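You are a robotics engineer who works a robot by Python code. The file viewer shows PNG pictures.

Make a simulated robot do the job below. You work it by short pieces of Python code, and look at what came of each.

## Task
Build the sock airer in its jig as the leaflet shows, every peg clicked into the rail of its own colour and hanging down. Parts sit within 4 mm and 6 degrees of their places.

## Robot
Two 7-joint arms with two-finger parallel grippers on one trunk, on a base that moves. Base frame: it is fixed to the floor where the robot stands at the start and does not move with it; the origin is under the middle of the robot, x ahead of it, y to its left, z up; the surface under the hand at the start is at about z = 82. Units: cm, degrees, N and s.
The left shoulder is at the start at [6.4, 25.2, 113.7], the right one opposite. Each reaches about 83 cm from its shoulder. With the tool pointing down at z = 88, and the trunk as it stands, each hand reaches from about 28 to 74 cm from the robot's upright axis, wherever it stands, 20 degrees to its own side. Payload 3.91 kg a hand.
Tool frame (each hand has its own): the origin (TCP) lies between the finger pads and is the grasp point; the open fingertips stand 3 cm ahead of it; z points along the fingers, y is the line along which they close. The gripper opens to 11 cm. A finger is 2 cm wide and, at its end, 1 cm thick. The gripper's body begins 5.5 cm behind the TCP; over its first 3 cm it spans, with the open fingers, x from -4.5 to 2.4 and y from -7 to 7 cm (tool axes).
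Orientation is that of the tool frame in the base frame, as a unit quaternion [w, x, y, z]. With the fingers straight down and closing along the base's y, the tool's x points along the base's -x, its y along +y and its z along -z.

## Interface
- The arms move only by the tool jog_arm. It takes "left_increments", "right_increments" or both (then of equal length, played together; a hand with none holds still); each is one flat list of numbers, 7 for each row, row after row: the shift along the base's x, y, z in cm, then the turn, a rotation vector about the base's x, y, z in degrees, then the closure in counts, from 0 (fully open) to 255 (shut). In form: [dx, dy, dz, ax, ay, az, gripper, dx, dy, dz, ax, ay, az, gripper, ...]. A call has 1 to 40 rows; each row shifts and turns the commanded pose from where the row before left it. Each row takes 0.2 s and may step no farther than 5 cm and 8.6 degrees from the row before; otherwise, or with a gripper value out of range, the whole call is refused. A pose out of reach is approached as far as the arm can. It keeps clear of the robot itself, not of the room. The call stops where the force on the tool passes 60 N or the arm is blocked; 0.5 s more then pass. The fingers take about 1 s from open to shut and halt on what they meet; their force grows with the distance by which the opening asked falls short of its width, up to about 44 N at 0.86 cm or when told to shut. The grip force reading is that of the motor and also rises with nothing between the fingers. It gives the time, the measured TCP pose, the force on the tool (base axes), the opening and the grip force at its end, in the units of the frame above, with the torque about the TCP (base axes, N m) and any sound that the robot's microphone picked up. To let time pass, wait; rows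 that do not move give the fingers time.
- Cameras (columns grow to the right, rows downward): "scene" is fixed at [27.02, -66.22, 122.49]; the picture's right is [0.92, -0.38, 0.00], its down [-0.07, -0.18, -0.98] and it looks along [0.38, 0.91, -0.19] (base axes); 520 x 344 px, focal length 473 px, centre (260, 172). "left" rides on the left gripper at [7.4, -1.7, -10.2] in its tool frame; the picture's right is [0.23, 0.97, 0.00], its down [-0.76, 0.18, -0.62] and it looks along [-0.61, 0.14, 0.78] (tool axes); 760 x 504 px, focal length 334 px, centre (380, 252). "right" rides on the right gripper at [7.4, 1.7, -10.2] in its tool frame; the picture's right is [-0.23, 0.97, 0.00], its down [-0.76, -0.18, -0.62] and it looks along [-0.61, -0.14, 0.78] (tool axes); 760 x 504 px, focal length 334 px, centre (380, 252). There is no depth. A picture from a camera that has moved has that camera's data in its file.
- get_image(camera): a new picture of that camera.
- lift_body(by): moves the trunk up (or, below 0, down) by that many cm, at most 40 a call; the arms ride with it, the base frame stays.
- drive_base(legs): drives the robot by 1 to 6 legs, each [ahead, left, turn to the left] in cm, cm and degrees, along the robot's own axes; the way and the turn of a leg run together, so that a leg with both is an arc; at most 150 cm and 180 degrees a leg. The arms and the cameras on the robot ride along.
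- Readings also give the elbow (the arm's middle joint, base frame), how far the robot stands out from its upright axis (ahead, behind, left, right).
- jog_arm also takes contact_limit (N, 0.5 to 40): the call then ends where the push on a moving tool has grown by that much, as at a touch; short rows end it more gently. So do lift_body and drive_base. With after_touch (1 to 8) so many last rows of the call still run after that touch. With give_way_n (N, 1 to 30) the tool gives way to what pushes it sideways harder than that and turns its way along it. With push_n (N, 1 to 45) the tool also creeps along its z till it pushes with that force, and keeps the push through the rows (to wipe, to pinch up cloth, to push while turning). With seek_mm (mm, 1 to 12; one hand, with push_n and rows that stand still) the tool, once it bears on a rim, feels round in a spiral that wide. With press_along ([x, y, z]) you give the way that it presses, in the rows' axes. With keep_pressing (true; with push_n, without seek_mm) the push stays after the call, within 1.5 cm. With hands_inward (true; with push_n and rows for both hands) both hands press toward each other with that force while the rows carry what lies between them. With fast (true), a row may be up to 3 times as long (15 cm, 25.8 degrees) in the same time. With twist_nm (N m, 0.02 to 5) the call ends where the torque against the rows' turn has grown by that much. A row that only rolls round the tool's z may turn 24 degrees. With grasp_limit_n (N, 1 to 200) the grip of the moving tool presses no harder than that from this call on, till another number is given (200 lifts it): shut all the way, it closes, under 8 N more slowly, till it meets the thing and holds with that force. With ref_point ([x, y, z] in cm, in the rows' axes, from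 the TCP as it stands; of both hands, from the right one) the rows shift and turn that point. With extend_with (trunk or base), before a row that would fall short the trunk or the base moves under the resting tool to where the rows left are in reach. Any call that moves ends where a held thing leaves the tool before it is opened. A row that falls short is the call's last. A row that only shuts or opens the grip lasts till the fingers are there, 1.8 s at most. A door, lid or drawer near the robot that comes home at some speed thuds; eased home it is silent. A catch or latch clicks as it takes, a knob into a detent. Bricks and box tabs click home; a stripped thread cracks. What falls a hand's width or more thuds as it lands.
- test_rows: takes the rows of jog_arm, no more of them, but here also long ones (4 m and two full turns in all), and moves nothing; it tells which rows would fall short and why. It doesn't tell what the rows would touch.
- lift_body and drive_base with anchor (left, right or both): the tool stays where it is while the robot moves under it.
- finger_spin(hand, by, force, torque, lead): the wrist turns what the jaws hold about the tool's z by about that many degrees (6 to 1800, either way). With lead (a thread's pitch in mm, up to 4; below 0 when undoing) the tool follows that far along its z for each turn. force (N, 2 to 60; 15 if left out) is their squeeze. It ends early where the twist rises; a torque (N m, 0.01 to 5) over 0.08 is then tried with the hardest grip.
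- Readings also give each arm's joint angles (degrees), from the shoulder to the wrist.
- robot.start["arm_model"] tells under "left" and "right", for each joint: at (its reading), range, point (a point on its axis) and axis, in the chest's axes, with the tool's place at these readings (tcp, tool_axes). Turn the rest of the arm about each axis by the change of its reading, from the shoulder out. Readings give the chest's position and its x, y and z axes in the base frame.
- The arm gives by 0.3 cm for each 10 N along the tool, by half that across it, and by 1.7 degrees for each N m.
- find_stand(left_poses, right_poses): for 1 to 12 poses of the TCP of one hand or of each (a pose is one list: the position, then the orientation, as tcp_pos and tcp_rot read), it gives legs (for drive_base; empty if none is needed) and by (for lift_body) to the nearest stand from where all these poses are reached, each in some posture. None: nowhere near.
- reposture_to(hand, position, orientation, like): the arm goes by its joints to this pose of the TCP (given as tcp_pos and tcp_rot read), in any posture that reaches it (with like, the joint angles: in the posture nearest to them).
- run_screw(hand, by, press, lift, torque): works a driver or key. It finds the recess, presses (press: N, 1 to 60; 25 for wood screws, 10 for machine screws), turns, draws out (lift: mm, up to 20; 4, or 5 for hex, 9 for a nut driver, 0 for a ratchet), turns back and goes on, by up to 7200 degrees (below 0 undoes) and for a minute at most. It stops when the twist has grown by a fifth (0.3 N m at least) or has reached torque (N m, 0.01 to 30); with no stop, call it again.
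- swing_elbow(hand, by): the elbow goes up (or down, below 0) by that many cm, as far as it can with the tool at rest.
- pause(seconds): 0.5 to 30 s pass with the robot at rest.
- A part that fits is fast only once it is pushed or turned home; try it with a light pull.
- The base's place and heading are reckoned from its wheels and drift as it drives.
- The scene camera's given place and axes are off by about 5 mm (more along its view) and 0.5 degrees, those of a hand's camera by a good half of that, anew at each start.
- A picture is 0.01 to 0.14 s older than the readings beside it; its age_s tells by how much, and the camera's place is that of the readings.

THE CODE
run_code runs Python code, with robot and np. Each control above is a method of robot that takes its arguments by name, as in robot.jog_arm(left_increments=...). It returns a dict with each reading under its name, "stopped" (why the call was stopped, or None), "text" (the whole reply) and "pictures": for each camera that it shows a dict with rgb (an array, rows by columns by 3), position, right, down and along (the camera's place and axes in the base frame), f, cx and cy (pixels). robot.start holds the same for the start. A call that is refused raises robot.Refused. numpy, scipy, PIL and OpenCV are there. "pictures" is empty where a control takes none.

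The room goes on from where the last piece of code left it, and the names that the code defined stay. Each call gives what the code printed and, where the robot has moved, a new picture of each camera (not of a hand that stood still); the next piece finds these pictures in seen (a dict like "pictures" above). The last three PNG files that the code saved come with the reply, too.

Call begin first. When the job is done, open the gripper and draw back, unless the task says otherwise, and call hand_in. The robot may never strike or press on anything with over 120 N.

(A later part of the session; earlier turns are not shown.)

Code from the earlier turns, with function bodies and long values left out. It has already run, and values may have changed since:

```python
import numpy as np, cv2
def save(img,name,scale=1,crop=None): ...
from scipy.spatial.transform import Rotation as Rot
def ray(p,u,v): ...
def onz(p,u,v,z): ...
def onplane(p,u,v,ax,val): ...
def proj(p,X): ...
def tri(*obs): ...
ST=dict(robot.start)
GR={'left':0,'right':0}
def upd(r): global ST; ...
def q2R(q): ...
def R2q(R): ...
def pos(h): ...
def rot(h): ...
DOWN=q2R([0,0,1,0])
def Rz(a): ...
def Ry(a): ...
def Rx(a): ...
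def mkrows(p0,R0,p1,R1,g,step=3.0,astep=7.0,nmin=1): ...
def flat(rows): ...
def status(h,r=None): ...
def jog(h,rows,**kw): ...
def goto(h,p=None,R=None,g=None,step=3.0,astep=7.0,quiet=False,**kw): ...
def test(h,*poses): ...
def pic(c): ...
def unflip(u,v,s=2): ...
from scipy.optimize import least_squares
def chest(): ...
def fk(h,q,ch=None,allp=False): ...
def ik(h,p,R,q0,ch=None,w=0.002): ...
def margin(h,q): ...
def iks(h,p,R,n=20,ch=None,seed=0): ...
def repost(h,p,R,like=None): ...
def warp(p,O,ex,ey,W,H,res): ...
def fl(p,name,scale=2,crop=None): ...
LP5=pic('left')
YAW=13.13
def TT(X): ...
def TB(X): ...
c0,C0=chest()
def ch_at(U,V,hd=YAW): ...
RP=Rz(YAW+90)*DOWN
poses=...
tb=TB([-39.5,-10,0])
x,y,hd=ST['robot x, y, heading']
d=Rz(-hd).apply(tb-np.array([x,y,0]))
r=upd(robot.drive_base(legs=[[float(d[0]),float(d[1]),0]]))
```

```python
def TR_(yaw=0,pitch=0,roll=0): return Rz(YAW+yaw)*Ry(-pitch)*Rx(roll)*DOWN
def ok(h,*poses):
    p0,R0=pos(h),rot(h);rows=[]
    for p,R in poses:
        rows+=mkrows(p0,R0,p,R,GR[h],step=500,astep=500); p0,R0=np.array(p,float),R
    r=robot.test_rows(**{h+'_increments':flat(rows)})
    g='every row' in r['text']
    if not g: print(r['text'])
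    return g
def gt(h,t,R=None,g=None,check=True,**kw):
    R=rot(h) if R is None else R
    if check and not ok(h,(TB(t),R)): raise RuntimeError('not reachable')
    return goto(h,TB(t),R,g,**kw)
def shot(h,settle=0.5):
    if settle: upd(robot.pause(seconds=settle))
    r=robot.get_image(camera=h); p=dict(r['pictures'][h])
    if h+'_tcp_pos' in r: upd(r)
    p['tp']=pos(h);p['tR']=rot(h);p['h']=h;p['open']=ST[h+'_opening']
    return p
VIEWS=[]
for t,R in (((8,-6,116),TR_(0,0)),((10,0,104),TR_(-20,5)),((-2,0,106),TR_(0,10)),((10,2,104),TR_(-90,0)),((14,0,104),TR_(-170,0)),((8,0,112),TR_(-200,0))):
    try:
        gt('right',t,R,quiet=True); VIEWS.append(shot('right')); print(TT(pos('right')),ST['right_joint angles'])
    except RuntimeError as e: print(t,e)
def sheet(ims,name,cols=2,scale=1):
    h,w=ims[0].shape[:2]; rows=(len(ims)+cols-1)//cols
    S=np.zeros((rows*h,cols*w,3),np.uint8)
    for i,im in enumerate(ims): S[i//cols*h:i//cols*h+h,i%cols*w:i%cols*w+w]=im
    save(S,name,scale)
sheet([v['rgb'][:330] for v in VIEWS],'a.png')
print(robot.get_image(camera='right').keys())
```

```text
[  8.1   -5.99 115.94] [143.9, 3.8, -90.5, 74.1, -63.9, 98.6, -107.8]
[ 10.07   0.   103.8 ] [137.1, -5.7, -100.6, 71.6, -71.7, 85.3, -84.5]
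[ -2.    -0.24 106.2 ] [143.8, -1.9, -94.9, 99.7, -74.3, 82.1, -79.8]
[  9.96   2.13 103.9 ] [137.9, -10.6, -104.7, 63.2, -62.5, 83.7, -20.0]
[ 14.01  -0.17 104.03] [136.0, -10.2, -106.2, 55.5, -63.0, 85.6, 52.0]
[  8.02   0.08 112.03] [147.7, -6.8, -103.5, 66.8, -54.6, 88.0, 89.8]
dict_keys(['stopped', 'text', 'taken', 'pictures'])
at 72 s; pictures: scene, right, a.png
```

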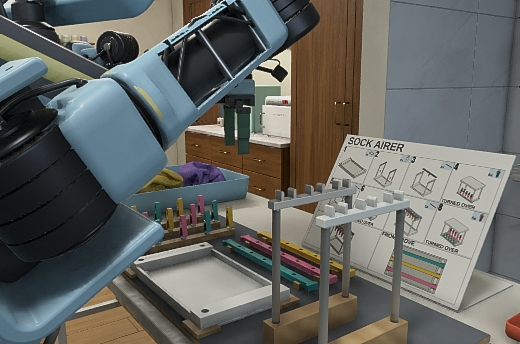

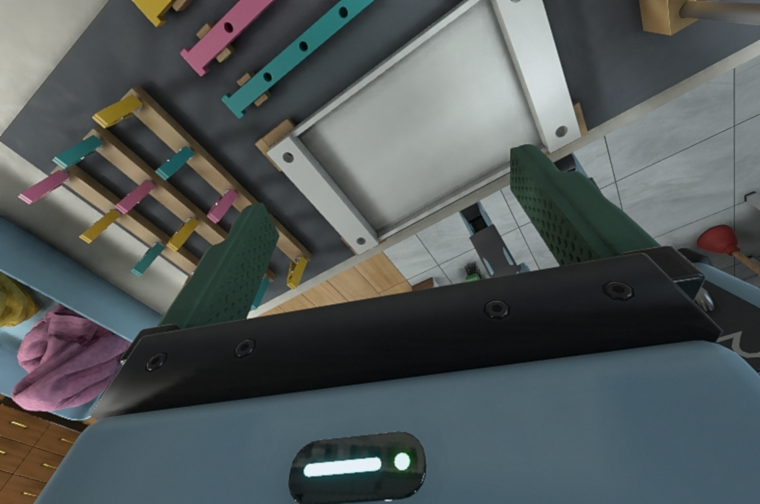

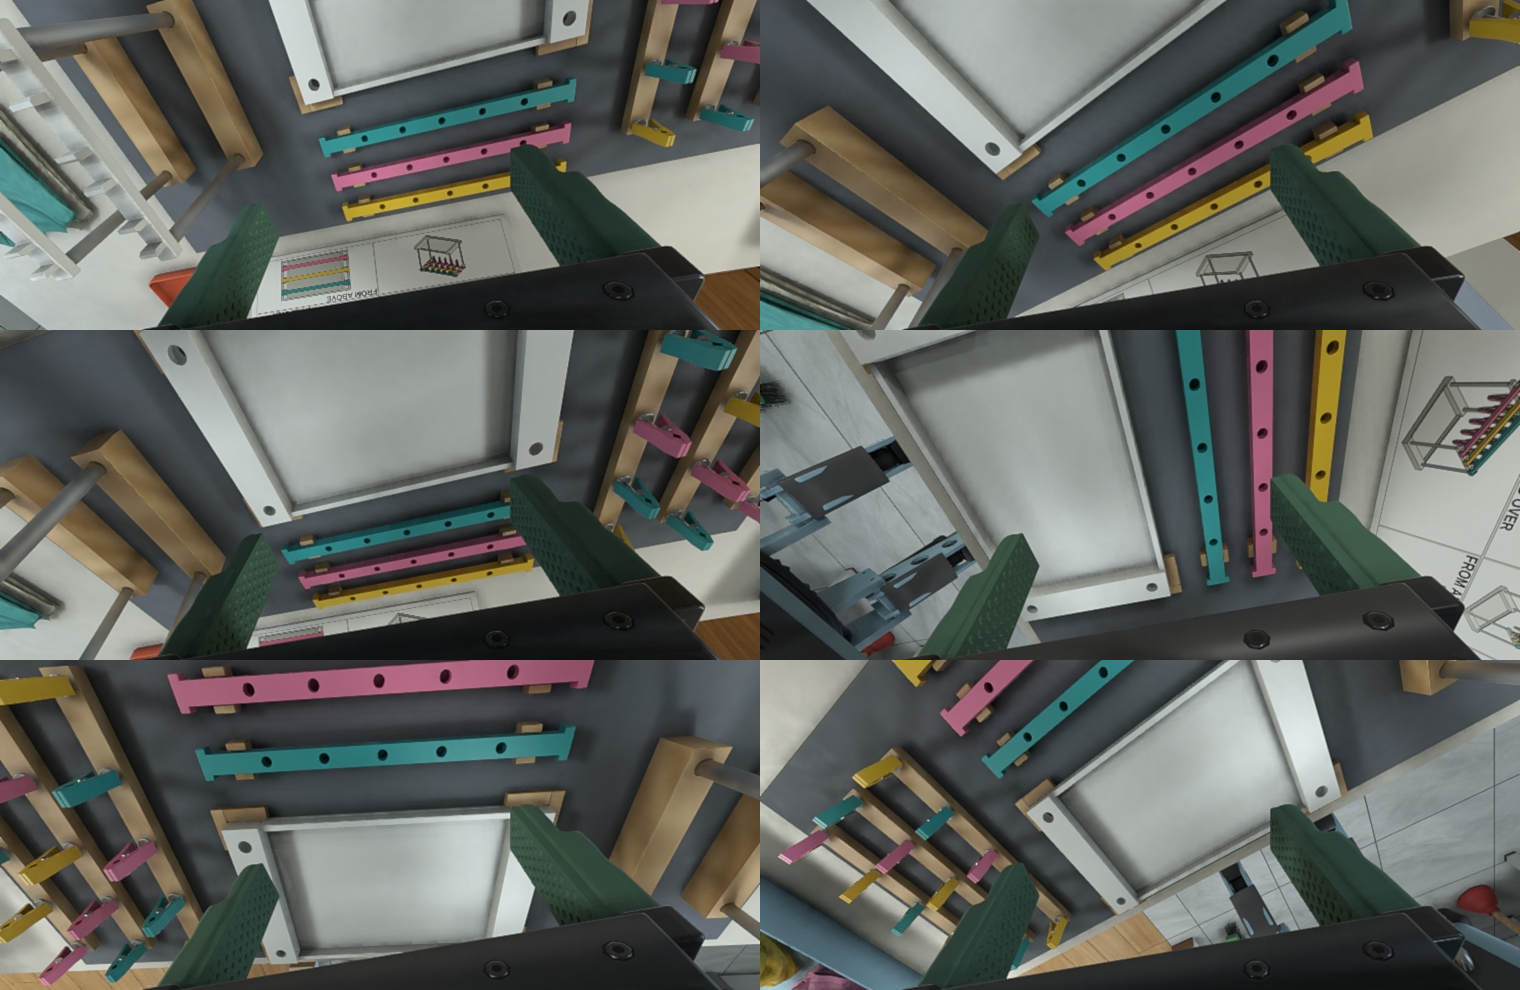

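```python
gt('right',(6,-10,118),TR_(-100,0),quiet=True)
gt('right',(-2,-38,120),TR_(0,0))
for t,R in (((2,15,110),TR_(90,0)),((14,-2,104),TR_(90,0)),((16,6,102),TR_(180,0)),((10,10,108),TR_(250,0)),((12,5,104),TR_(120,10)),((10,4,104),TR_(0,0)),((-3,0,108),TR_(0,5)),((18,0,98),TR_(20,0))):
    try:
        gt('left',t,R,quiet=True); VIEWS.append(shot('left')); print(TT(pos('left')),ST['left_joint angles'])
    except RuntimeError as e: print(t,e)
sheet([v['rgb'][:330] for v in VIEWS if v['h']=='left'],'a.png')
```

```text
right t=79.0 p [ 56.28 -20.53 119.89] F [-0.1  1.   1.2] T [0.03 0.   0.01] open 10.99 gf 0.1 stop: None sound: []
   err [-0.15  0.08 -0.11] rot [0.  0.  0.2] q [146.6, 57.7, -78.4, 113.6, -57.9, 115.5, -114.7]
[  1.94  15.1  110.  ] [132.2, 54.0, -80.4, 117.2, -71.4, 105.0, -23.8]
[ 13.9   -2.11 103.9 ] [125.1, 20.1, -86.3, 84.7, -82.7, 97.1, -25.0]
[ 16.08   6.02 101.78] [125.4, 29.7, -91.5, 85.3, -82.3, 93.4, 55.3]
[ 10.13  10.   108.16] [134.1, 40.0, -91.7, 99.7, -74.9, 97.4, 129.9]
[ 11.9    5.08 103.98] [129.1, 26.5, -94.4, 89.0, -78.1, 101.8, 1.9]
[ 10.01   4.05 103.94] [124.8, 32.2, -86.1, 99.2, -81.5, 97.3, -112.4]
[ -2.83  -0.05 108.15] [130.4, 31.3, -79.9, 124.2, -75.1, 97.7, -85.9]
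[17.91  0.14 97.89] [118.6, 19.6, -89.8, 76.7, -87.9, 91.7, -103.5]
at 104 s; pictures: scene, right, left, a.png
```

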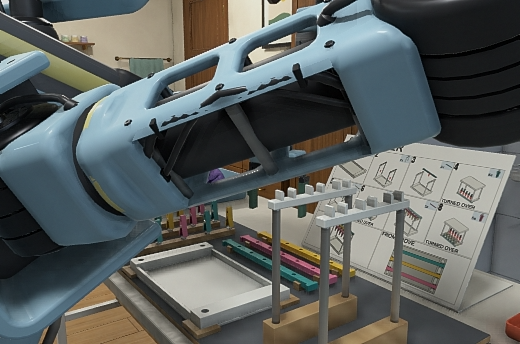

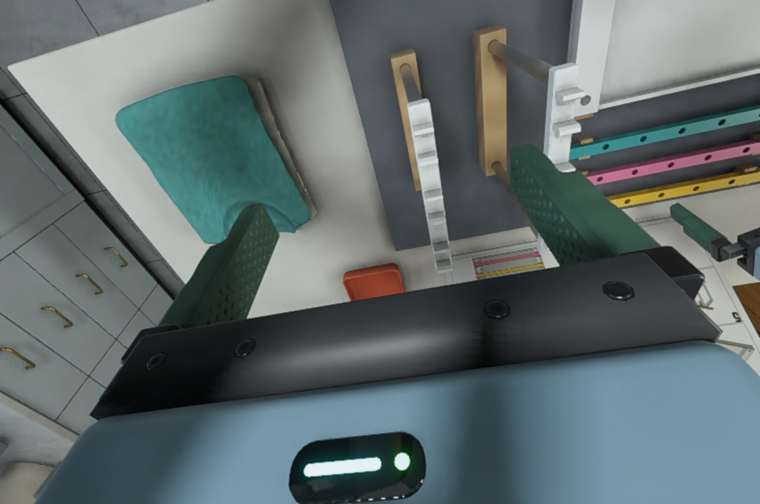

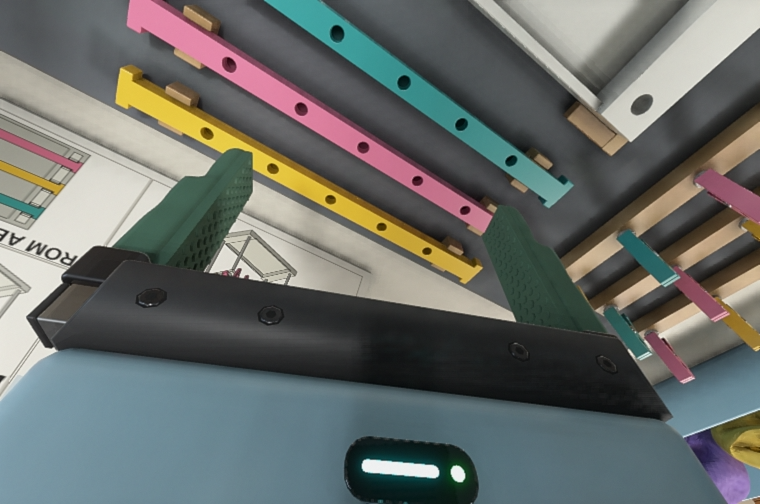

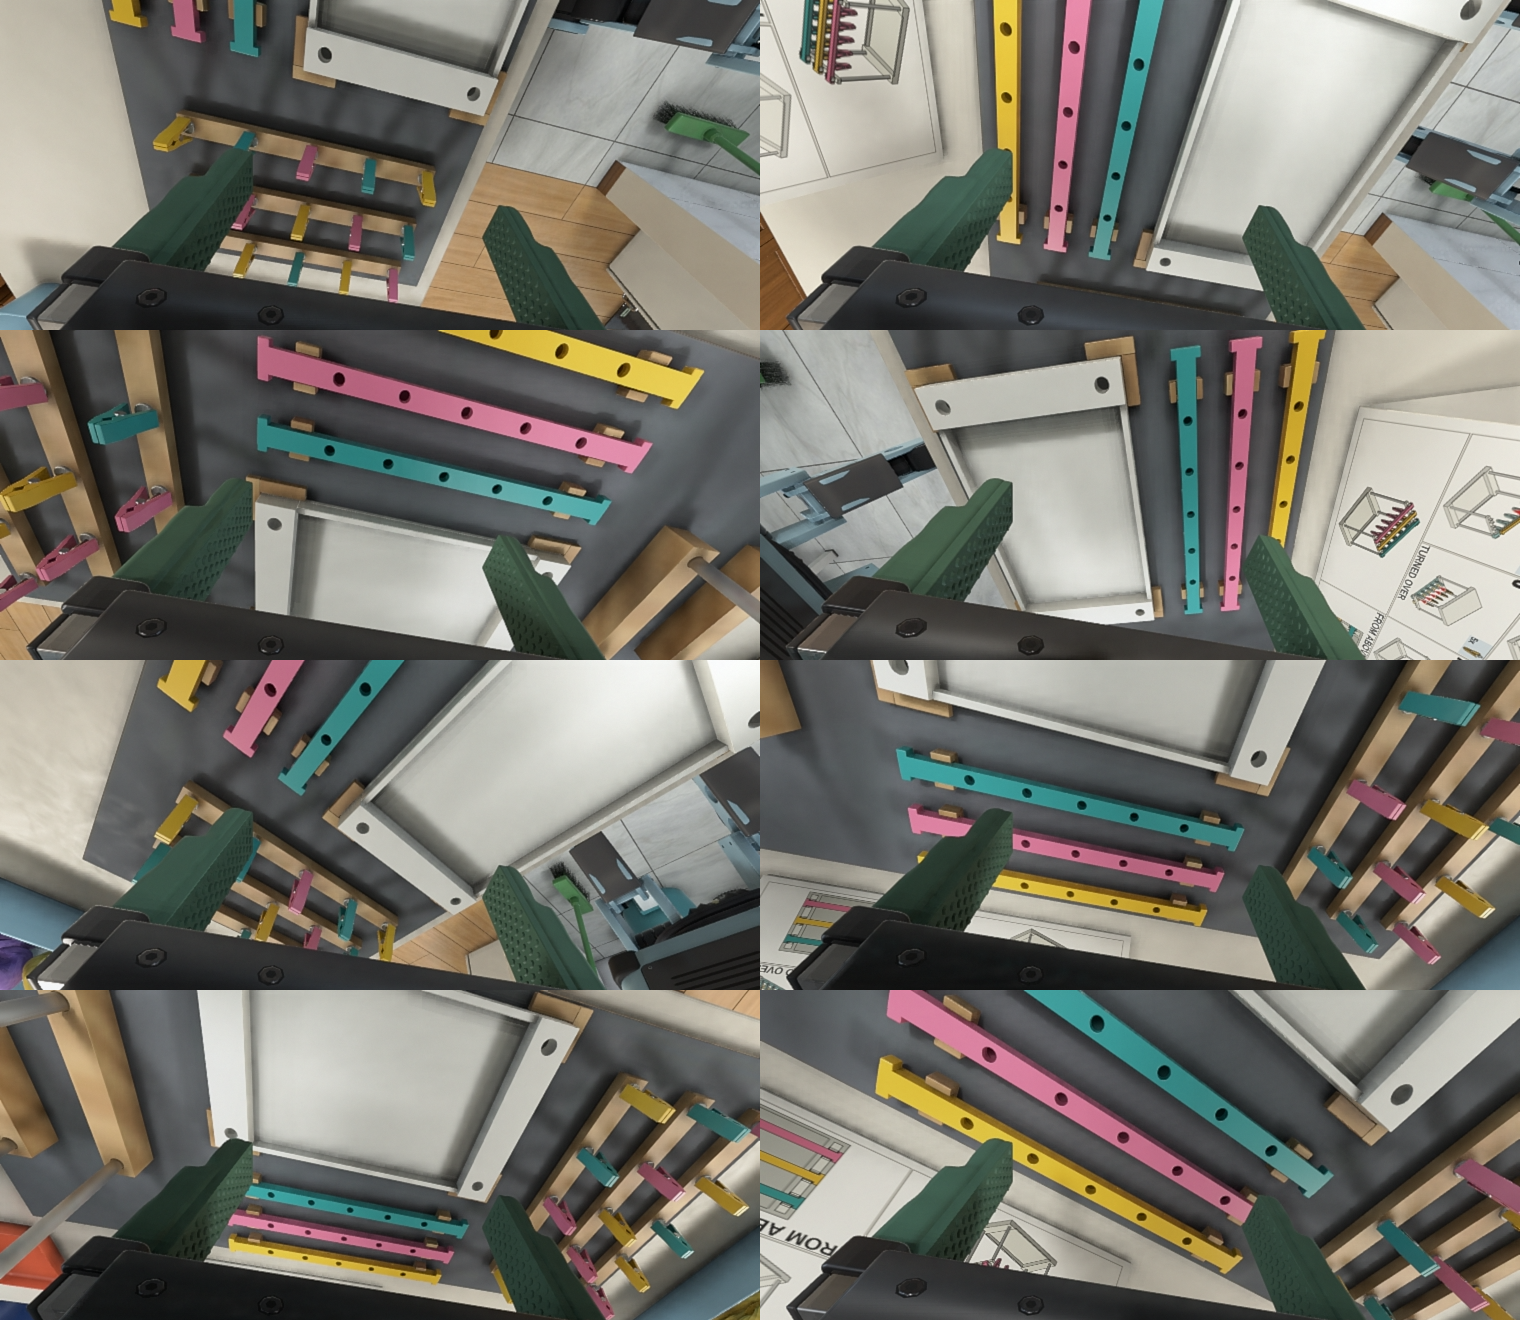

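```python
EU=Rz(YAW).apply([1,0,0]);EV=Rz(YAW).apply([0,1,0]);EZ=np.array([0,0,1.])
MASK={}
m=np.zeros((504,760),np.uint8)
cv2.fillPoly(m,[np.array([(256,148),(256,200),(210,270),(640,335),(520,322),(481,236),(494,204),(516,205),(556,248),(610,330),(760,420),(760,504),(0,504),(20,300),(60,245),(112,244),(178,173),(205,173),(228,146)])],1); cv2.fillPoly(m,[np.array([(120,258),(620,332),(760,504),(0,504)])],1);MASK['left']=m; MASK['right']=m[:,::-1].copy()
def findhole(p,X,r0,span=0.7):
    res=40;W=2*(r0+span+0.3)
    uv=proj(p,X)
    if not(8<uv[0]<752 and 8<uv[1]<496) or (X-p['position'])@p['along']<0: return None
    if MASK[p['h']][int(uv[1])-8:int(uv[1])+8,int(uv[0])-8:int(uv[0])+8].any(): return None
    im=warp(p,X-EU*W/2-EV*W/2,EU,EV,W,W,res).astype(np.float32); g=cv2.GaussianBlur(im.max(2),(0,0),1.0)
    n=g.shape[0];yy,xx=np.mgrid[:n,:n]
    k=int((r0+0.25)*res);ky,kx=np.mgrid[-k:k+1,-k:k+1];kr=np.hypot(kx,ky)/res
    K=(kr<r0-0.05)/(kr<r0-0.05).sum()-((kr>r0+0.05)&(kr<r0+0.22))/((kr>r0+0.05)&(kr<r0+0.22)).sum()
    s=cv2.filter2D(g,-1,K.astype(np.float32)); s[np.hypot(xx-n/2,yy-n/2)>span*res]=0
    cy,cx=np.unravel_index(s.argmin(),s.shape)
    if s.min()>-18: return None
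    c=np.array([cx,cy],float);th=np.linspace(0,2*np.pi,48,endpoint=False);rs=np.arange((r0-0.2)*res,(r0+0.25)*res,0.25)
    for it in range(3):
        px=(c[0]+np.outer(np.cos(th),rs)).astype(np.float32);py=(c[1]+np.outer(np.sin(th),rs)).astype(np.float32)
        pr=cv2.remap(g,px,py,cv2.INTER_LINEAR); gr=np.gradient(pr,axis=1); gr=np.clip(gr-0.4*gr.max(1,keepdims=True),0,None)
        re=(gr*rs).sum(1)/(gr.sum(1)+1e-6)
        A=np.c_[np.ones(48),np.cos(th),np.sin(th)];co=np.linalg.lstsq(A,re,rcond=None)[0];c+=co[1:]
    rms=np.std(re-A@co)/res
    if rms>0.035: return None
    Y=X-EU*W/2-EV*W/2+EU*c[0]/res+EV*c[1]/res
    return proj(p,Y),co[0]/res,Y,rms
PTS={}
for i,U in enumerate((14.5,19.5,24.5)):
    for j in range(5): PTS[('r',i,j)]=(TB([U,-9.48+4.74*j,85.2]),0.42)
for i,U in enumerate((-7.4,7.4)):
    for j,V in enumerate((-13.3,13.3)): PTS[('t',i,j)]=(TB([U,V,85.9]),0.62)
def detect(views):
    obs=[]
    for vi,p in enumerate(views):
        for k,(X,r0) in PTS.items():
            f=findhole(p,X,r0)
            if f: obs.append((vi,k,f[0],f[1],TT(f[2])-TT(X)))
    return obs
obs=detect(VIEWS);print(len(obs))
for vi in range(len(VIEWS)):
    o=[x for x in obs if x[0]==vi]
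    if o: print(vi,len(o),np.mean([x[4] for x in o],0),np.std([x[4] for x in o],0))
print('radius rail',np.median([x[3] for x in obs if x[1][0]=='r']),'tray',np.median([x[3] for x in obs if x[1][0]=='t']))
```

```text
170
0 15 [0.04 0.13 0.  ] [0.06 0.05 0.  ]
1 15 [0.02 0.23 0.  ] [0.05 0.04 0.  ]
2 18 [-0.08  0.17  0.  ] [0.14 0.06 0.  ]
3 10 [0.16 0.02 0.  ] [0.05 0.05 0.  ]
4 12 [ 0.2  -0.28  0.  ] [0.14 0.03 0.  ]
5 7 [-0.05 -0.19  0.  ] [0.22 0.07 0.  ]
6 2 [0.17 0.19 0.  ] [0.27 0.   0.  ]
7 11 [ 0.11 -0.07  0.  ] [0.05 0.02 0.  ]
8 13 [-0.06 -0.01  0.  ] [0.04 0.03 0.  ]
9 16 [-0.24  0.02  0.  ] [0.12 0.05 0.  ]
10 5 [0.09 0.22 0.  ] [0.17 0.02 0.  ]
11 14 [ 0.09 -0.16  0.  ] [0.05 0.03 0.  ]
12 17 [ 0.16 -0.13  0.  ] [0.09 0.06 0.  ]
13 15 [ 0.2  -0.19  0.  ] [0.05 0.03 0.  ]
radius rail 0.40060821365551424 tray 0.6134379576736294
at 104 s; pictures: none, as the robot has not moved
```

```python
def corr(p,c):
    # c: 3 shift (camera axes), 3 rot (camera axes, rad), f scale
    A=np.array([p['right'],p['down'],p['along']],float).T
    U_,_,Vt=np.linalg.svd(A);A=U_@Vt
    B=A@Rot.from_rotvec(c[3:6]).as_matrix()
    q=dict(p);q['position']=np.array(p['position'])+A@c[:3];q['right'],q['down'],q['along']=B.T
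    q['f']=p['f']*(1+c[6]);return q
keys=sorted({o[1] for o in obs})
def bundle(views,obs,keys,usef=False,X0=None):
    def f(x):
        cams={'left':x[:7],'right':x[7:14]};X=x[14:].reshape(-1,3)
        cv=[corr(v,cams[v['h']]) for v in views]
        r=[proj(cv[o[0]],X[keys.index(o[1])])-o[2] for o in obs]
        pri=np.r_[x[:3]/0.5,x[3:6]/0.01,x[6]/(0.02 if usef else 1e-6),x[7:10]/0.5,x[10:13]/0.01,x[13]/(0.02 if usef else 1e-6)]*0.3
        return np.r_[np.ravel(r),pri]
    x0=np.r_[np.zeros(14),np.ravel([PTS[k][0] for k in keys])]
    s=least_squares(f,x0,loss='soft_l1',f_scale=0.5,x_scale=np.r_[[1,1,1,.02,.02,.02,.02]*2,np.ones(3*len(keys))])
    return s
for usef in (True,False):
    s=bundle(VIEWS,obs,keys,usef)
    res=s.fun[:2*len(obs)].reshape(-1,2)
    print('rms px',res.std(0),'L',s.x[:3],np.degrees(s.x[3:6]),s.x[6].round(4),'R',s.x[7:10],np.degrees(s.x[10:13]),s.x[13].round(4))
    for vi in range(len(VIEWS)):
        i=[n for n,o in enumerate(obs) if o[0]==vi];print(vi,res[i].mean(0),res[i].std(0),end=' | ')
    print()
X=s.x[14:].reshape(-1,3)
for k,x in zip(keys,X): print(k,TT(x))
CAL={'left':s.x[:7],'right':s.x[7:14]}
```

```text
rms px [0.58 0.43] L [ 0.08  0.09 -0.39] [-0.03  0.05  0.15] -0.0009 R [-0.07  0.52 -0.05] [ 0.41 -0.34  0.16] -0.0081
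0 [-0.24 -0.18] [0.19 0.21] | 1 [-0.88  0.29] [0.22 0.14] | 2 [0.15 0.08] [0.14 0.13] | 3 [ 0.24 -0.23] [0.1  0.16] | 4 [0.2  0.15] [0.17 0.2 ] | 5 [ 0.5  -0.46] [0.23 0.31] | 6 [-0.5   0.98] [0.05 0.15] | 7 [-0.34  0.72] [0.25 0.2 ] | 8 [-1.03 -0.23] [0.18 0.18] | 9 [0.96 0.52] [0.14 0.21] | 10 [-0.18 -0.16] [0.21 0.25] | 11 [0.11 0.03] [0.11 0.1 ] | 12 [-0.2  -0.67] [0.27 0.22] | 13 [ 0.49 -0.17] [0.32 0.15] | 
rms px [0.59 0.43] L [ 0.08  0.1  -0.41] [-0.01  0.05  0.12] -0.0 R [-0.09  0.57 -0.26] [ 0.49 -0.28  0.16] -0.0
0 [-0.2  -0.25] [0.18 0.24] | 1 [-0.86  0.27] [0.23 0.14] | 2 [0.15 0.12] [0.16 0.16] | 3 [ 0.26 -0.21] [0.17 0.12] | 4 [0.19 0.2 ] [0.21 0.23] | 5 [ 0.46 -0.56] [0.32 0.36] | 6 [-0.4   0.86] [0.05 0.09] | 7 [-0.36  0.68] [0.25 0.22] | 8 [-1.01 -0.26] [0.17 0.17] | 9 [1.03 0.54] [0.11 0.25] | 10 [-0.1  -0.18] [0.18 0.26] | 11 [0.11 0.03] [0.11 0.11] | 12 [-0.25 -0.65] [0.23 0.21] | 13 [ 0.45 -0.14] [0.29 0.15] | 
('r', 0, 0) [14.56 -9.71 85.32]
('r', 0, 1) [14.57 -4.92 85.3 ]
('r', 0, 2) [14.56 -0.11 85.3 ]
('r', 0, 3) [14.57  4.72 85.29]
('r', 0, 4) [14.57  9.55 85.27]
('r', 1, 0) [19.58 -9.72 85.32]
('r', 1, 1) [19.58 -4.92 85.28]
('r', 1, 2) [19.58 -0.11 85.27]
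('r', 1, 3) [19.59  4.7  85.25]
('r', 1, 4) [19.59  9.55 85.25]
('r', 2, 0) [24.58 -9.72 85.33]
('r', 2, 1) [24.58 -4.93 85.29]
('r', 2, 2) [24.59 -0.11 85.24]
('r', 2, 3) [24.59  4.71 85.26]
('r', 2, 4) [24.63  9.54 85.2 ]
('t', 0, 0) [ -7.17 -13.56  86.12]
('t', 0, 1) [-7.17 13.46 85.93]
('t', 1, 0) [  7.24 -13.57  85.98]
('t', 1, 1) [ 7.26 13.43 85.88]
at 104 s; pictures: none, as the robot has not moved
```

```python
for k,x in zip(keys,X): PTS[k]=(x.copy(),0.40 if k[0]=='r' else 0.61)
def cal(p): return corr(p,CAL[p['h']])
def cshot(h,settle=0.5): return cal(shot(h,settle))
def ortho(p,U0,U1,V0,V1,z,res=40,grid=1):
    # picture with U up, V to the left (as seen by the robot from above)
    im=warp(p,TB([U1,V1,z]),-EV,-EU,V1-V0,U1-U0,res).copy()
    if grid:
        for v in np.arange(np.ceil(V0/grid)*grid,V1,grid):
            x=int(round((V1-v)*res));cv2.line(im,(x,0),(x,8),(255,0,0),1);cv2.putText(im,'%g'%v,(x-8,20),0,0.35,(255,255,0),1)
        for u in np.arange(np.ceil(U0/grid)*grid,U1,grid):
            y=int(round((U1-u)*res));cv2.line(im,(0,y),(8,y),(255,0,0),1);cv2.putText(im,'%g'%u,(10,y+4),0,0.35,(255,255,0),1)
    return im
PV=[]
for t,R in (((12,15,104),TR_(90,0)),((18,24,103),TR_(90,0)),((0,24,103),TR_(90,0)),((-4,15,100),TR_(90,15))):
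    try:
        gt('left',t,R,quiet=True); PV.append(cshot('left')); print(TT(pos('left')),ST['left_joint angles'])
    except RuntimeError as e: print(t,e)
sheet([v['rgb'][:330] for v in PV],'a.png')
```

```text
[ 11.97  14.87 104.08] [127.9, 45.8, -89.0, 98.6, -81.2, 97.4, -36.9]
[ 18.01  24.13 102.9 ] [125.4, 47.4, -89.3, 80.5, -85.5, 97.7, -56.9]
[  0.1   23.84 103.03] [127.8, 71.4, -86.3, 123.4, -79.1, 99.8, -37.3]
[-4.06 15.15 99.93] [129.7, 52.3, -93.7, 134.7, -82.2, 104.1, -8.8]
at 113 s; pictures: scene, left, a.png
```

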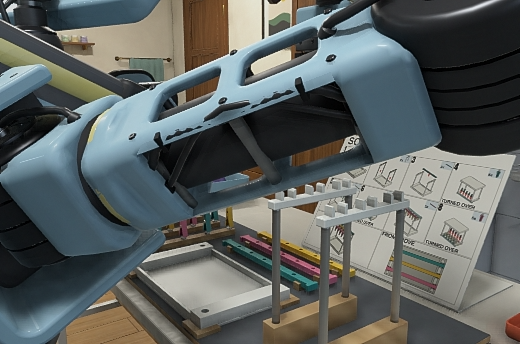

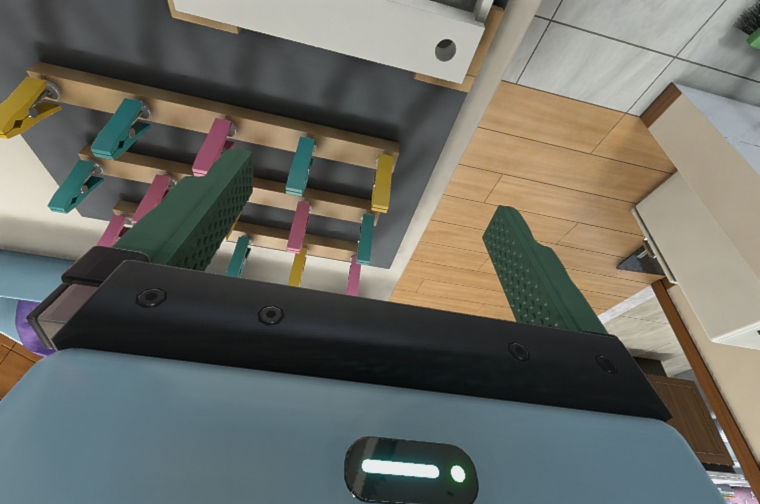

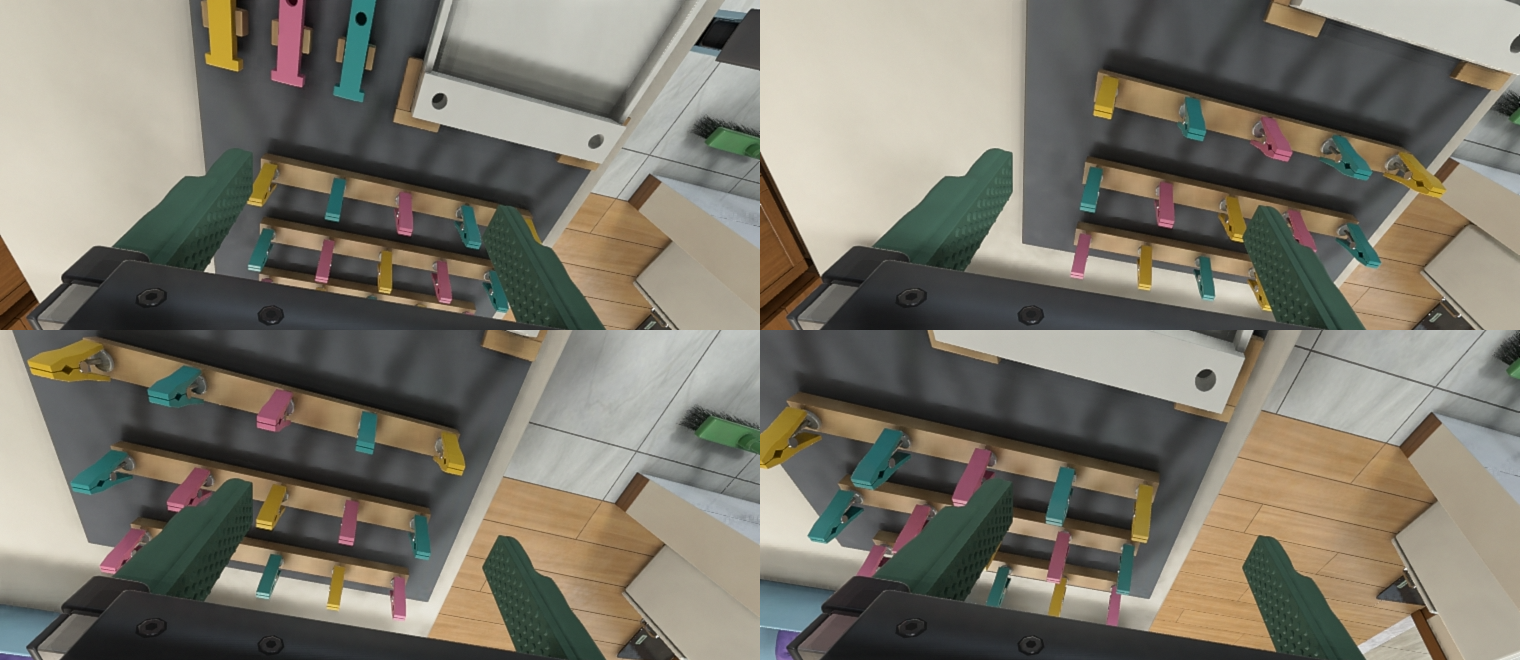

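```python
A_,B_,C_,D_=PV
for n,o in dict(y4=[(A_,256,202),(B_,1103-760,114),(C_,35,363-330)],t3=[(A_,332,216),(B_,1196-760,134),(C_,156,397-330),(D_,858-760,482-330)],p2=[(A_,405,230),(B_,1283-760,155),(C_,266,426-330),(D_,961-760,502-330)],t1=[(A_,474,243),(B_,1364-760,174),(C_,365,448-330),(D_,1053-760,522-330)],y0=[(B_,1438-760,191),(C_,457,470-330),(D_,1140-760,540-330)]).items():
    X_,e=tri(*o);print(n,TT(X_),e)
```

```text
y4 [20.47 23.15 90.83] [0.12 0.29 0.24]
t3 [14.16 23.27 90.47] [0.06 0.12 0.06 0.1 ]
p2 [ 7.57 23.39 90.31] [0.08 0.09 0.11 0.08]
t1 [ 1.04 23.31 90.45] [0.13 0.06 0.05 0.04]
y0 [-5.55 23.36 90.47] [0.1  0.06 0.08]
at 113 s; pictures: none, as the robot has not moved
```

```python
sheet([ortho(v,-8,23,20,38,90.5,28) for v in (A_,B_,C_)],'a.png',cols=3)
def overlay(p,pts,name=None,scale=2,crop=(0,0,760,330),col=(255,0,0)):
    x0,y0,x1,y1=crop
    im=cv2.resize(p['rgb'][y0:y1,x0:x1],None,fx=scale,fy=scale,interpolation=cv2.INTER_CUBIC)
    for P in pts:
        P=np.atleast_2d(P);uv=(proj(p,P)-[x0,y0])*scale-0.5
        if len(P)==1: cv2.drawMarker(im,tuple(int(round(a)) for a in uv[0]),col,cv2.MARKER_CROSS,9,1)
        else: cv2.polylines(im,[np.round(uv*16).astype(np.int32)],False,col,1,cv2.LINE_AA,4)
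    if name: save(im,name)
    return im
# front face of the near yellow peg seen in LP5 (old frame), rectified on its plane
p5=corr(LP5,CAL['left'])
im=warp(p5,TB([-6.2,26,92]),-EV,-EZ,6,10,100).copy()
for z in range(83,92): cv2.putText(im,str(z),(0,int((92-z)*100)+4),0,0.5,(255,255,0),1); cv2.line(im,(25,int((92-z)*100)),(45,int((92-z)*100)),(255,0,0),1)
save(im,'b.png')
```

```text
at 113 s; pictures: a.png, b.png
```

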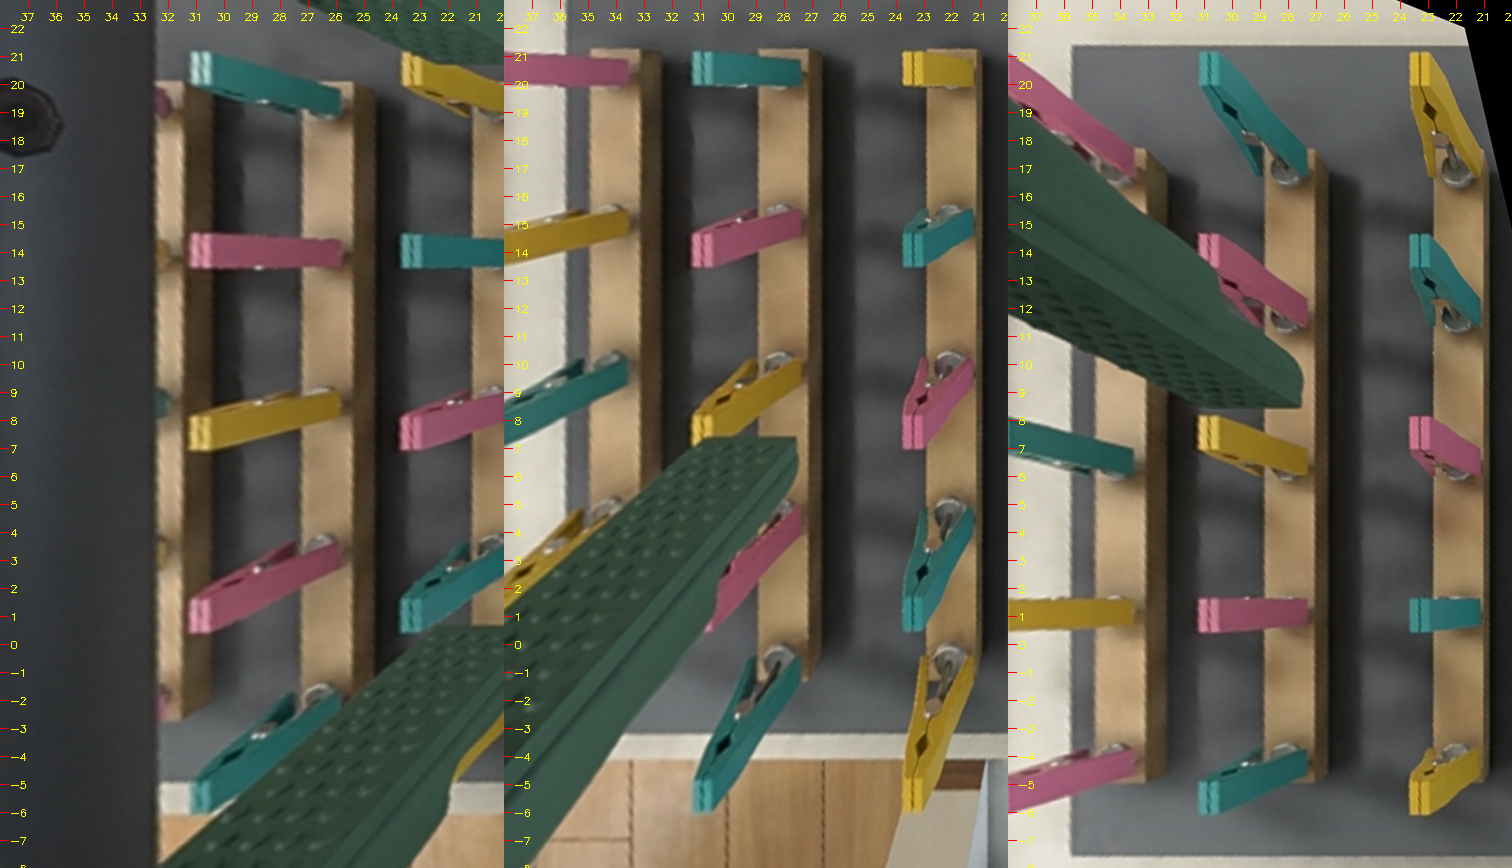

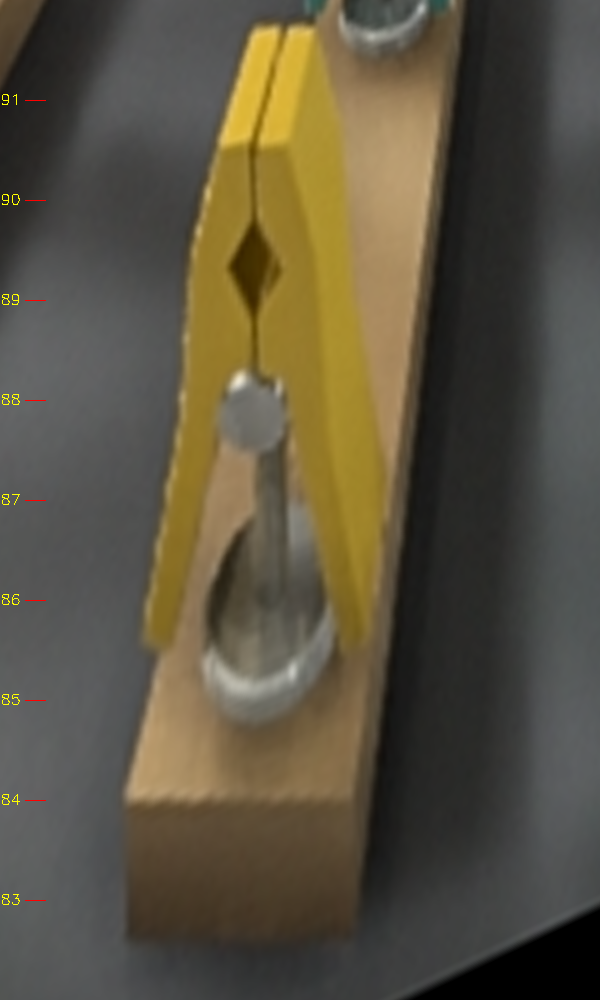

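```python
gt('left',(0,24,103),TR_(90,0),quiet=True)
FV=[]
for t,R in (((2,-34,116),TR_(0,5)),((4,-20,116),TR_(0,0)),((10,-16,114),TR_(-90,0)),((10,-8,108),TR_(-90,20))):
    try:
        gt('right',t,R,quiet=True); FV.append(cshot('right')); print(TT(pos('right')),ST['right_joint angles'])
    except RuntimeError as e: print(t,e)
sheet([v['rgb'][:330] for v in FV],'a.png')
```

```text
[  1.82 -33.91 115.91] [142.0, 52.5, -80.7, 114.6, -67.5, 107.3, -113.2]
[  4.17 -20.1  116.04] [140.7, 28.8, -82.7, 101.2, -65.5, 103.4, -103.0]
[  9.72 -15.82 113.95] [145.8, 19.2, -97.5, 86.3, -62.5, 94.1, -23.1]
[ 10.2   -7.98 107.94] [142.3, -4.6, -105.3, 69.1, -67.1, 103.2, -21.7]
at 122 s; pictures: scene, right, left, a.png
```

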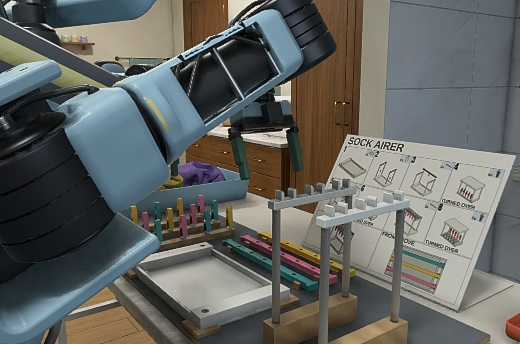

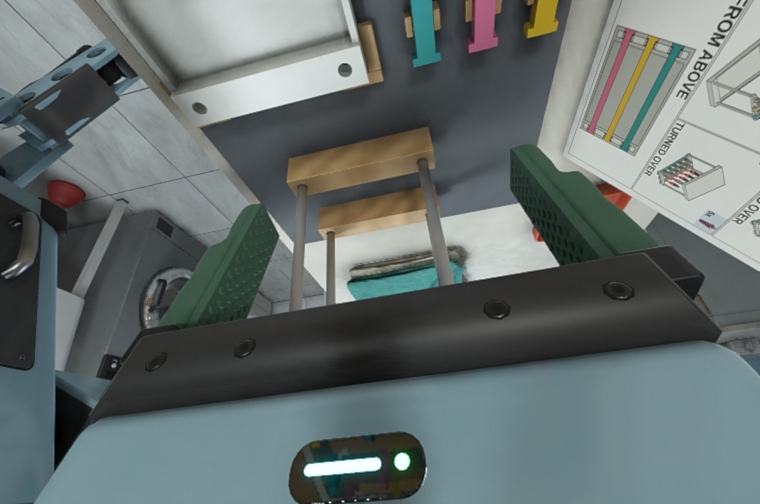

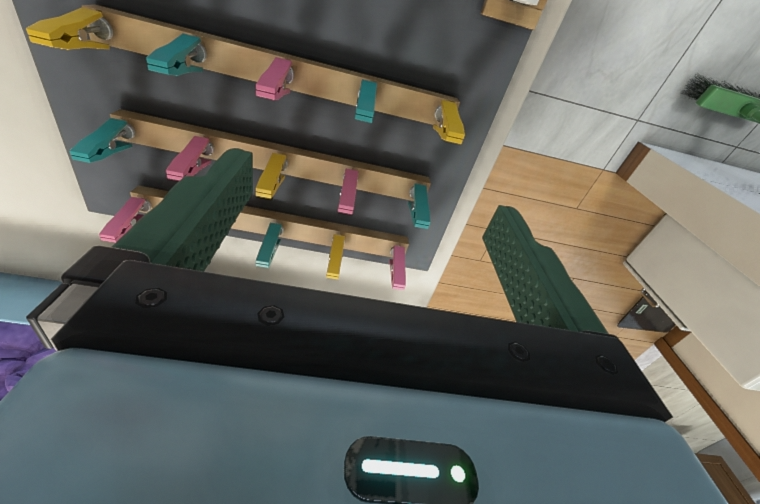

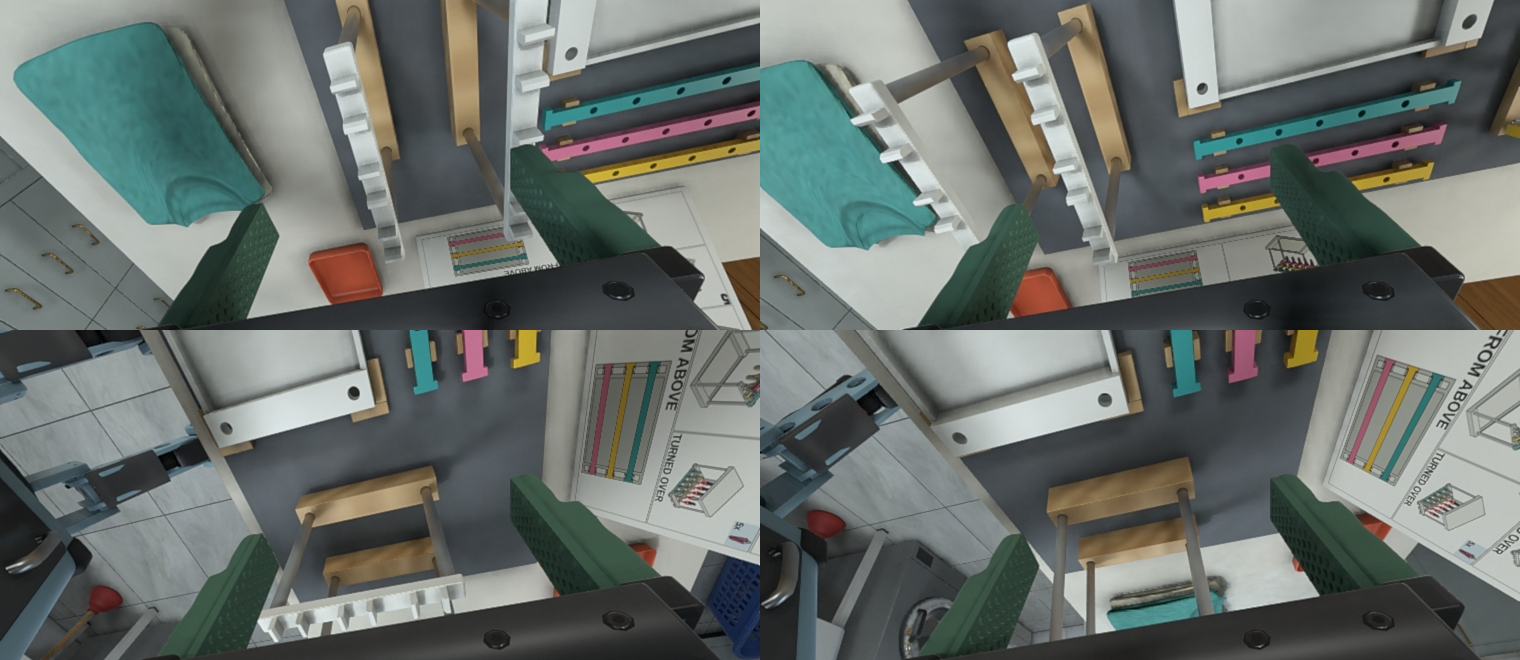

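```python
a,b,c,d=FV
for n,o in dict(f1back=[(a,469,134),(b,1116-760,164),(c,427,491-330),(d,423,162)],f1front=[(b,1075-760,22),(c,309,516-330),(d,302,188)],f2front=[(a,354,12),(b,982-760,54),(c,335,580-330),(d,331,234)],f2back=[(a,387,154),(b,1042-760,181)],bar2front=[(a,339,47),(b,868-760,86)]).items():
    X_,e=tri(*o);print(n,TT(X_),e)
sheet([ortho(v,-2,20,-38,-20,105.3,36) for v in (a,b)],'a.png',cols=2)
gt('right',(0,-20,120),TR_(-40,0),quiet=True)
gt('right',(-2,-40,120),TR_(0,5))
```

```text
f1back [ 12.88 -25.03  87.4 ] [0.15 0.3  0.09 0.15]
f1front [ -1.91 -25.17  86.94] [0.1  0.2  0.11]
f2front [ -1.73 -35.14  87.28] [0.22 0.33 0.07 0.08]
f2back [ 12.76 -34.98  88.  ] [0.05 0.05]
bar2front [ -2.5  -34.85 105.54] [0.1 0.1]
right t=126.4 p [ 56.8  -22.56 120.25] F [-0.1  1.1  0.3] T [-0.05 -0.05 -0.01] open 10.99 gf 0.0 stop: None sound: []
   err [-0.09 -0.    0.25] rot [-0.43 -0.24 -0.17] q [148.1, 61.7, -78.6, 115.7, -61.8, 114.8, -118.0]
at 126 s; pictures: scene, right, a.png
```

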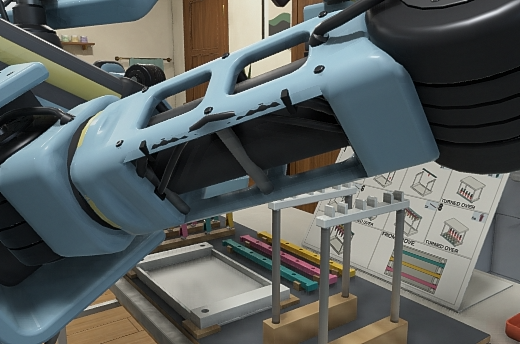

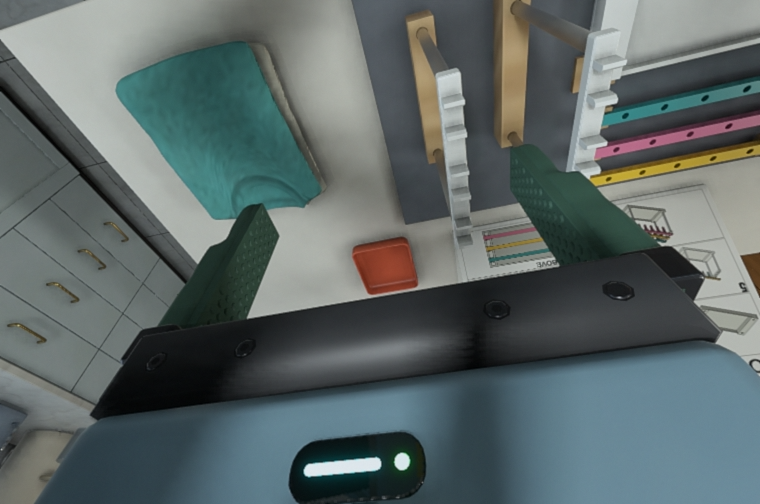

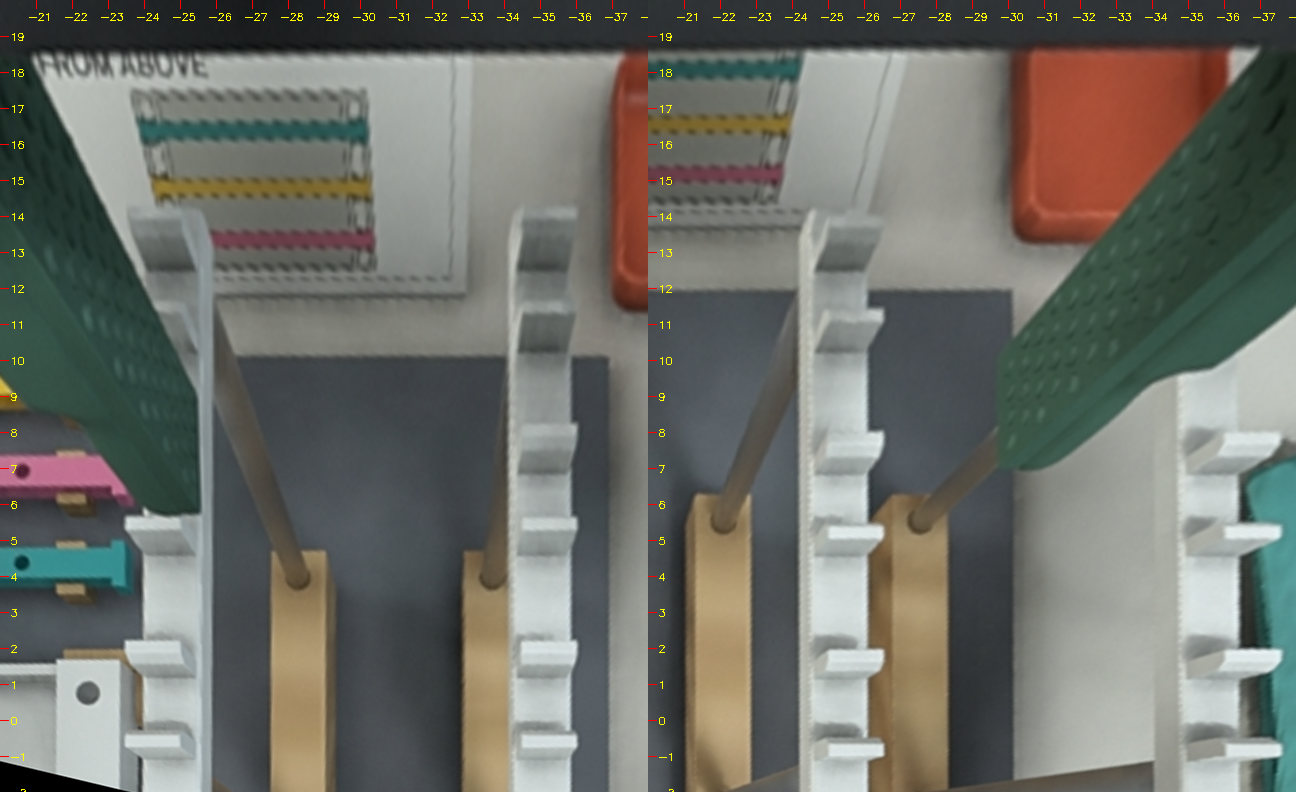

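```python
def pnp(p,keysel=None,verbose=True):
    o=[]
    for k,(X,r0) in PTS.items():
        if keysel and not keysel(k): continue
        f=findhole(p,X,r0)
        if f: o.append((X,f[0]))
    if len(o)<4: return None
    Xs=np.array([a for a,b in o]);uv=np.array([b for a,b in o])
    def mv(x):
        R=Rot.from_rotvec(x[3:]);q=dict(p);q['position']=p['tp']+x[:3]+R.apply(p['position']-p['tp'])
        for k in ('right','down','along'): q[k]=R.apply(p[k])
        q['tp']=p['tp']+x[:3];q['tR']=R*p['tR'];return q
    s=least_squares(lambda x:np.r_[np.ravel(proj(mv(x),Xs)-uv)/0.2,x[:3]/0.15,x[3:]/0.003],np.zeros(6),x_scale=[1,1,1,.03,.03,.03])
    q=mv(s.x)
    if verbose: print('pnp n',len(o),'read',TT(p['tp']),'true',TT(q['tp']),'drot',np.degrees(s.x[3:]),'rms',(s.fun[:-6].std()*0.2).round(2))
    return q
RP=TR_(90,0)
gt('left',(14.56,-0.1,100),RP,g=162)
def rel(h,d,rv=(0,0,0),n=None,g=None,hold=0,**kw):
    d=Rz(YAW).apply(np.array(d,float));rv=Rz(YAW).apply(np.array(rv,float));g=GR[h] if g is None else g
    n=n or int(max(1,np.ceil(np.linalg.norm(d)/2),np.ceil(np.linalg.norm(rv)/6)))
    return jog(h,[list(d/n)+list(rv/n)+[g]]*n+[[0]*6+[g]]*hold,**kw)
pnp(cshot('left'));pnp(cshot('left'))
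for d in ((0,0,0),(0,0,0),(0.1,0,0),(0,0.1,0),(0,0,-3),(0,0,-3),(0,0,3),(0,0,3),(0,-4.8,0),(5,0,0)):
    rel('left',d);print(d,end=' ');pnp(cshot('left'))
```

```text
left t=129.0 p [63.81 19.91 99.83] F [ 0.7 -0.4  0.3] T [ 0.   -0.04  0.01] open 4.03 gf 0.1 stop: None sound: []
   err [-0.14 -0.15 -0.17] rot [-0.   -0.    0.19] q [123.5, 22.8, -91.4, 86.3, -83.7, 91.8, -26.8]
pnp n 8 read [14.41 -0.22 99.84] true [14.41 -0.18 99.8 ] drot [-0.04  0.09 -0.08] rms 0.08
pnp n 8 read [14.41 -0.22 99.84] true [14.41 -0.19 99.8 ] drot [-0.03  0.09 -0.07] rms 0.07
(0, 0, 0) pnp n 8 read [14.41 -0.22 99.84] true [14.41 -0.19 99.79] drot [-0.03  0.09 -0.07] rms 0.07
(0, 0, 0) pnp n 8 read [14.4  -0.23 99.84] true [14.41 -0.2  99.8 ] drot [-0.04  0.09 -0.07] rms 0.07
(0.1, 0, 0) pnp n 8 read [14.56 -0.23 99.83] true [14.61 -0.18 99.79] drot [-0.05  0.1  -0.11] rms 0.09
(0, 0.1, 0) pnp n 8 read [14.56 -0.22 99.84] true [14.61 -0.17 99.81] drot [-0.05  0.09 -0.1 ] rms 0.08
(0, 0, -3) pnp n 8 read [14.68 -0.11 96.91] true [14.7  -0.03 96.94] drot [-0.04  0.13 -0.06] rms 0.07
(0, 0, -3) pnp n 7 read [14.67 -0.23 93.84] true [14.75 -0.25 93.88] drot [-0.02  0.11 -0.03] rms 0.06
(0, 0, 3) pnp n 8 read [14.54 -0.13 96.95] true [14.6   0.04 97.02] drot [-0.02  0.12 -0.08] rms 0.08
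(0, 0, 3) pnp n 8 read [14.64 -0.14 99.82] true [14.63 -0.07 99.89] drot [ 0.03  0.14 -0.13] rms 0.08
(0, -4.8, 0) pnp n 11 read [14.54 -4.95 99.85] true [14.63 -4.9  99.95] drot [-0.39  0.26 -0.09] rms 0.16
(5, 0, 0) pnp n 14 read [19.51 -4.93 99.97] true [19.55 -4.89 99.94] drot [-0.14  0.13 -0.03] rms 0.19
at 142 s; pictures: scene, left
```

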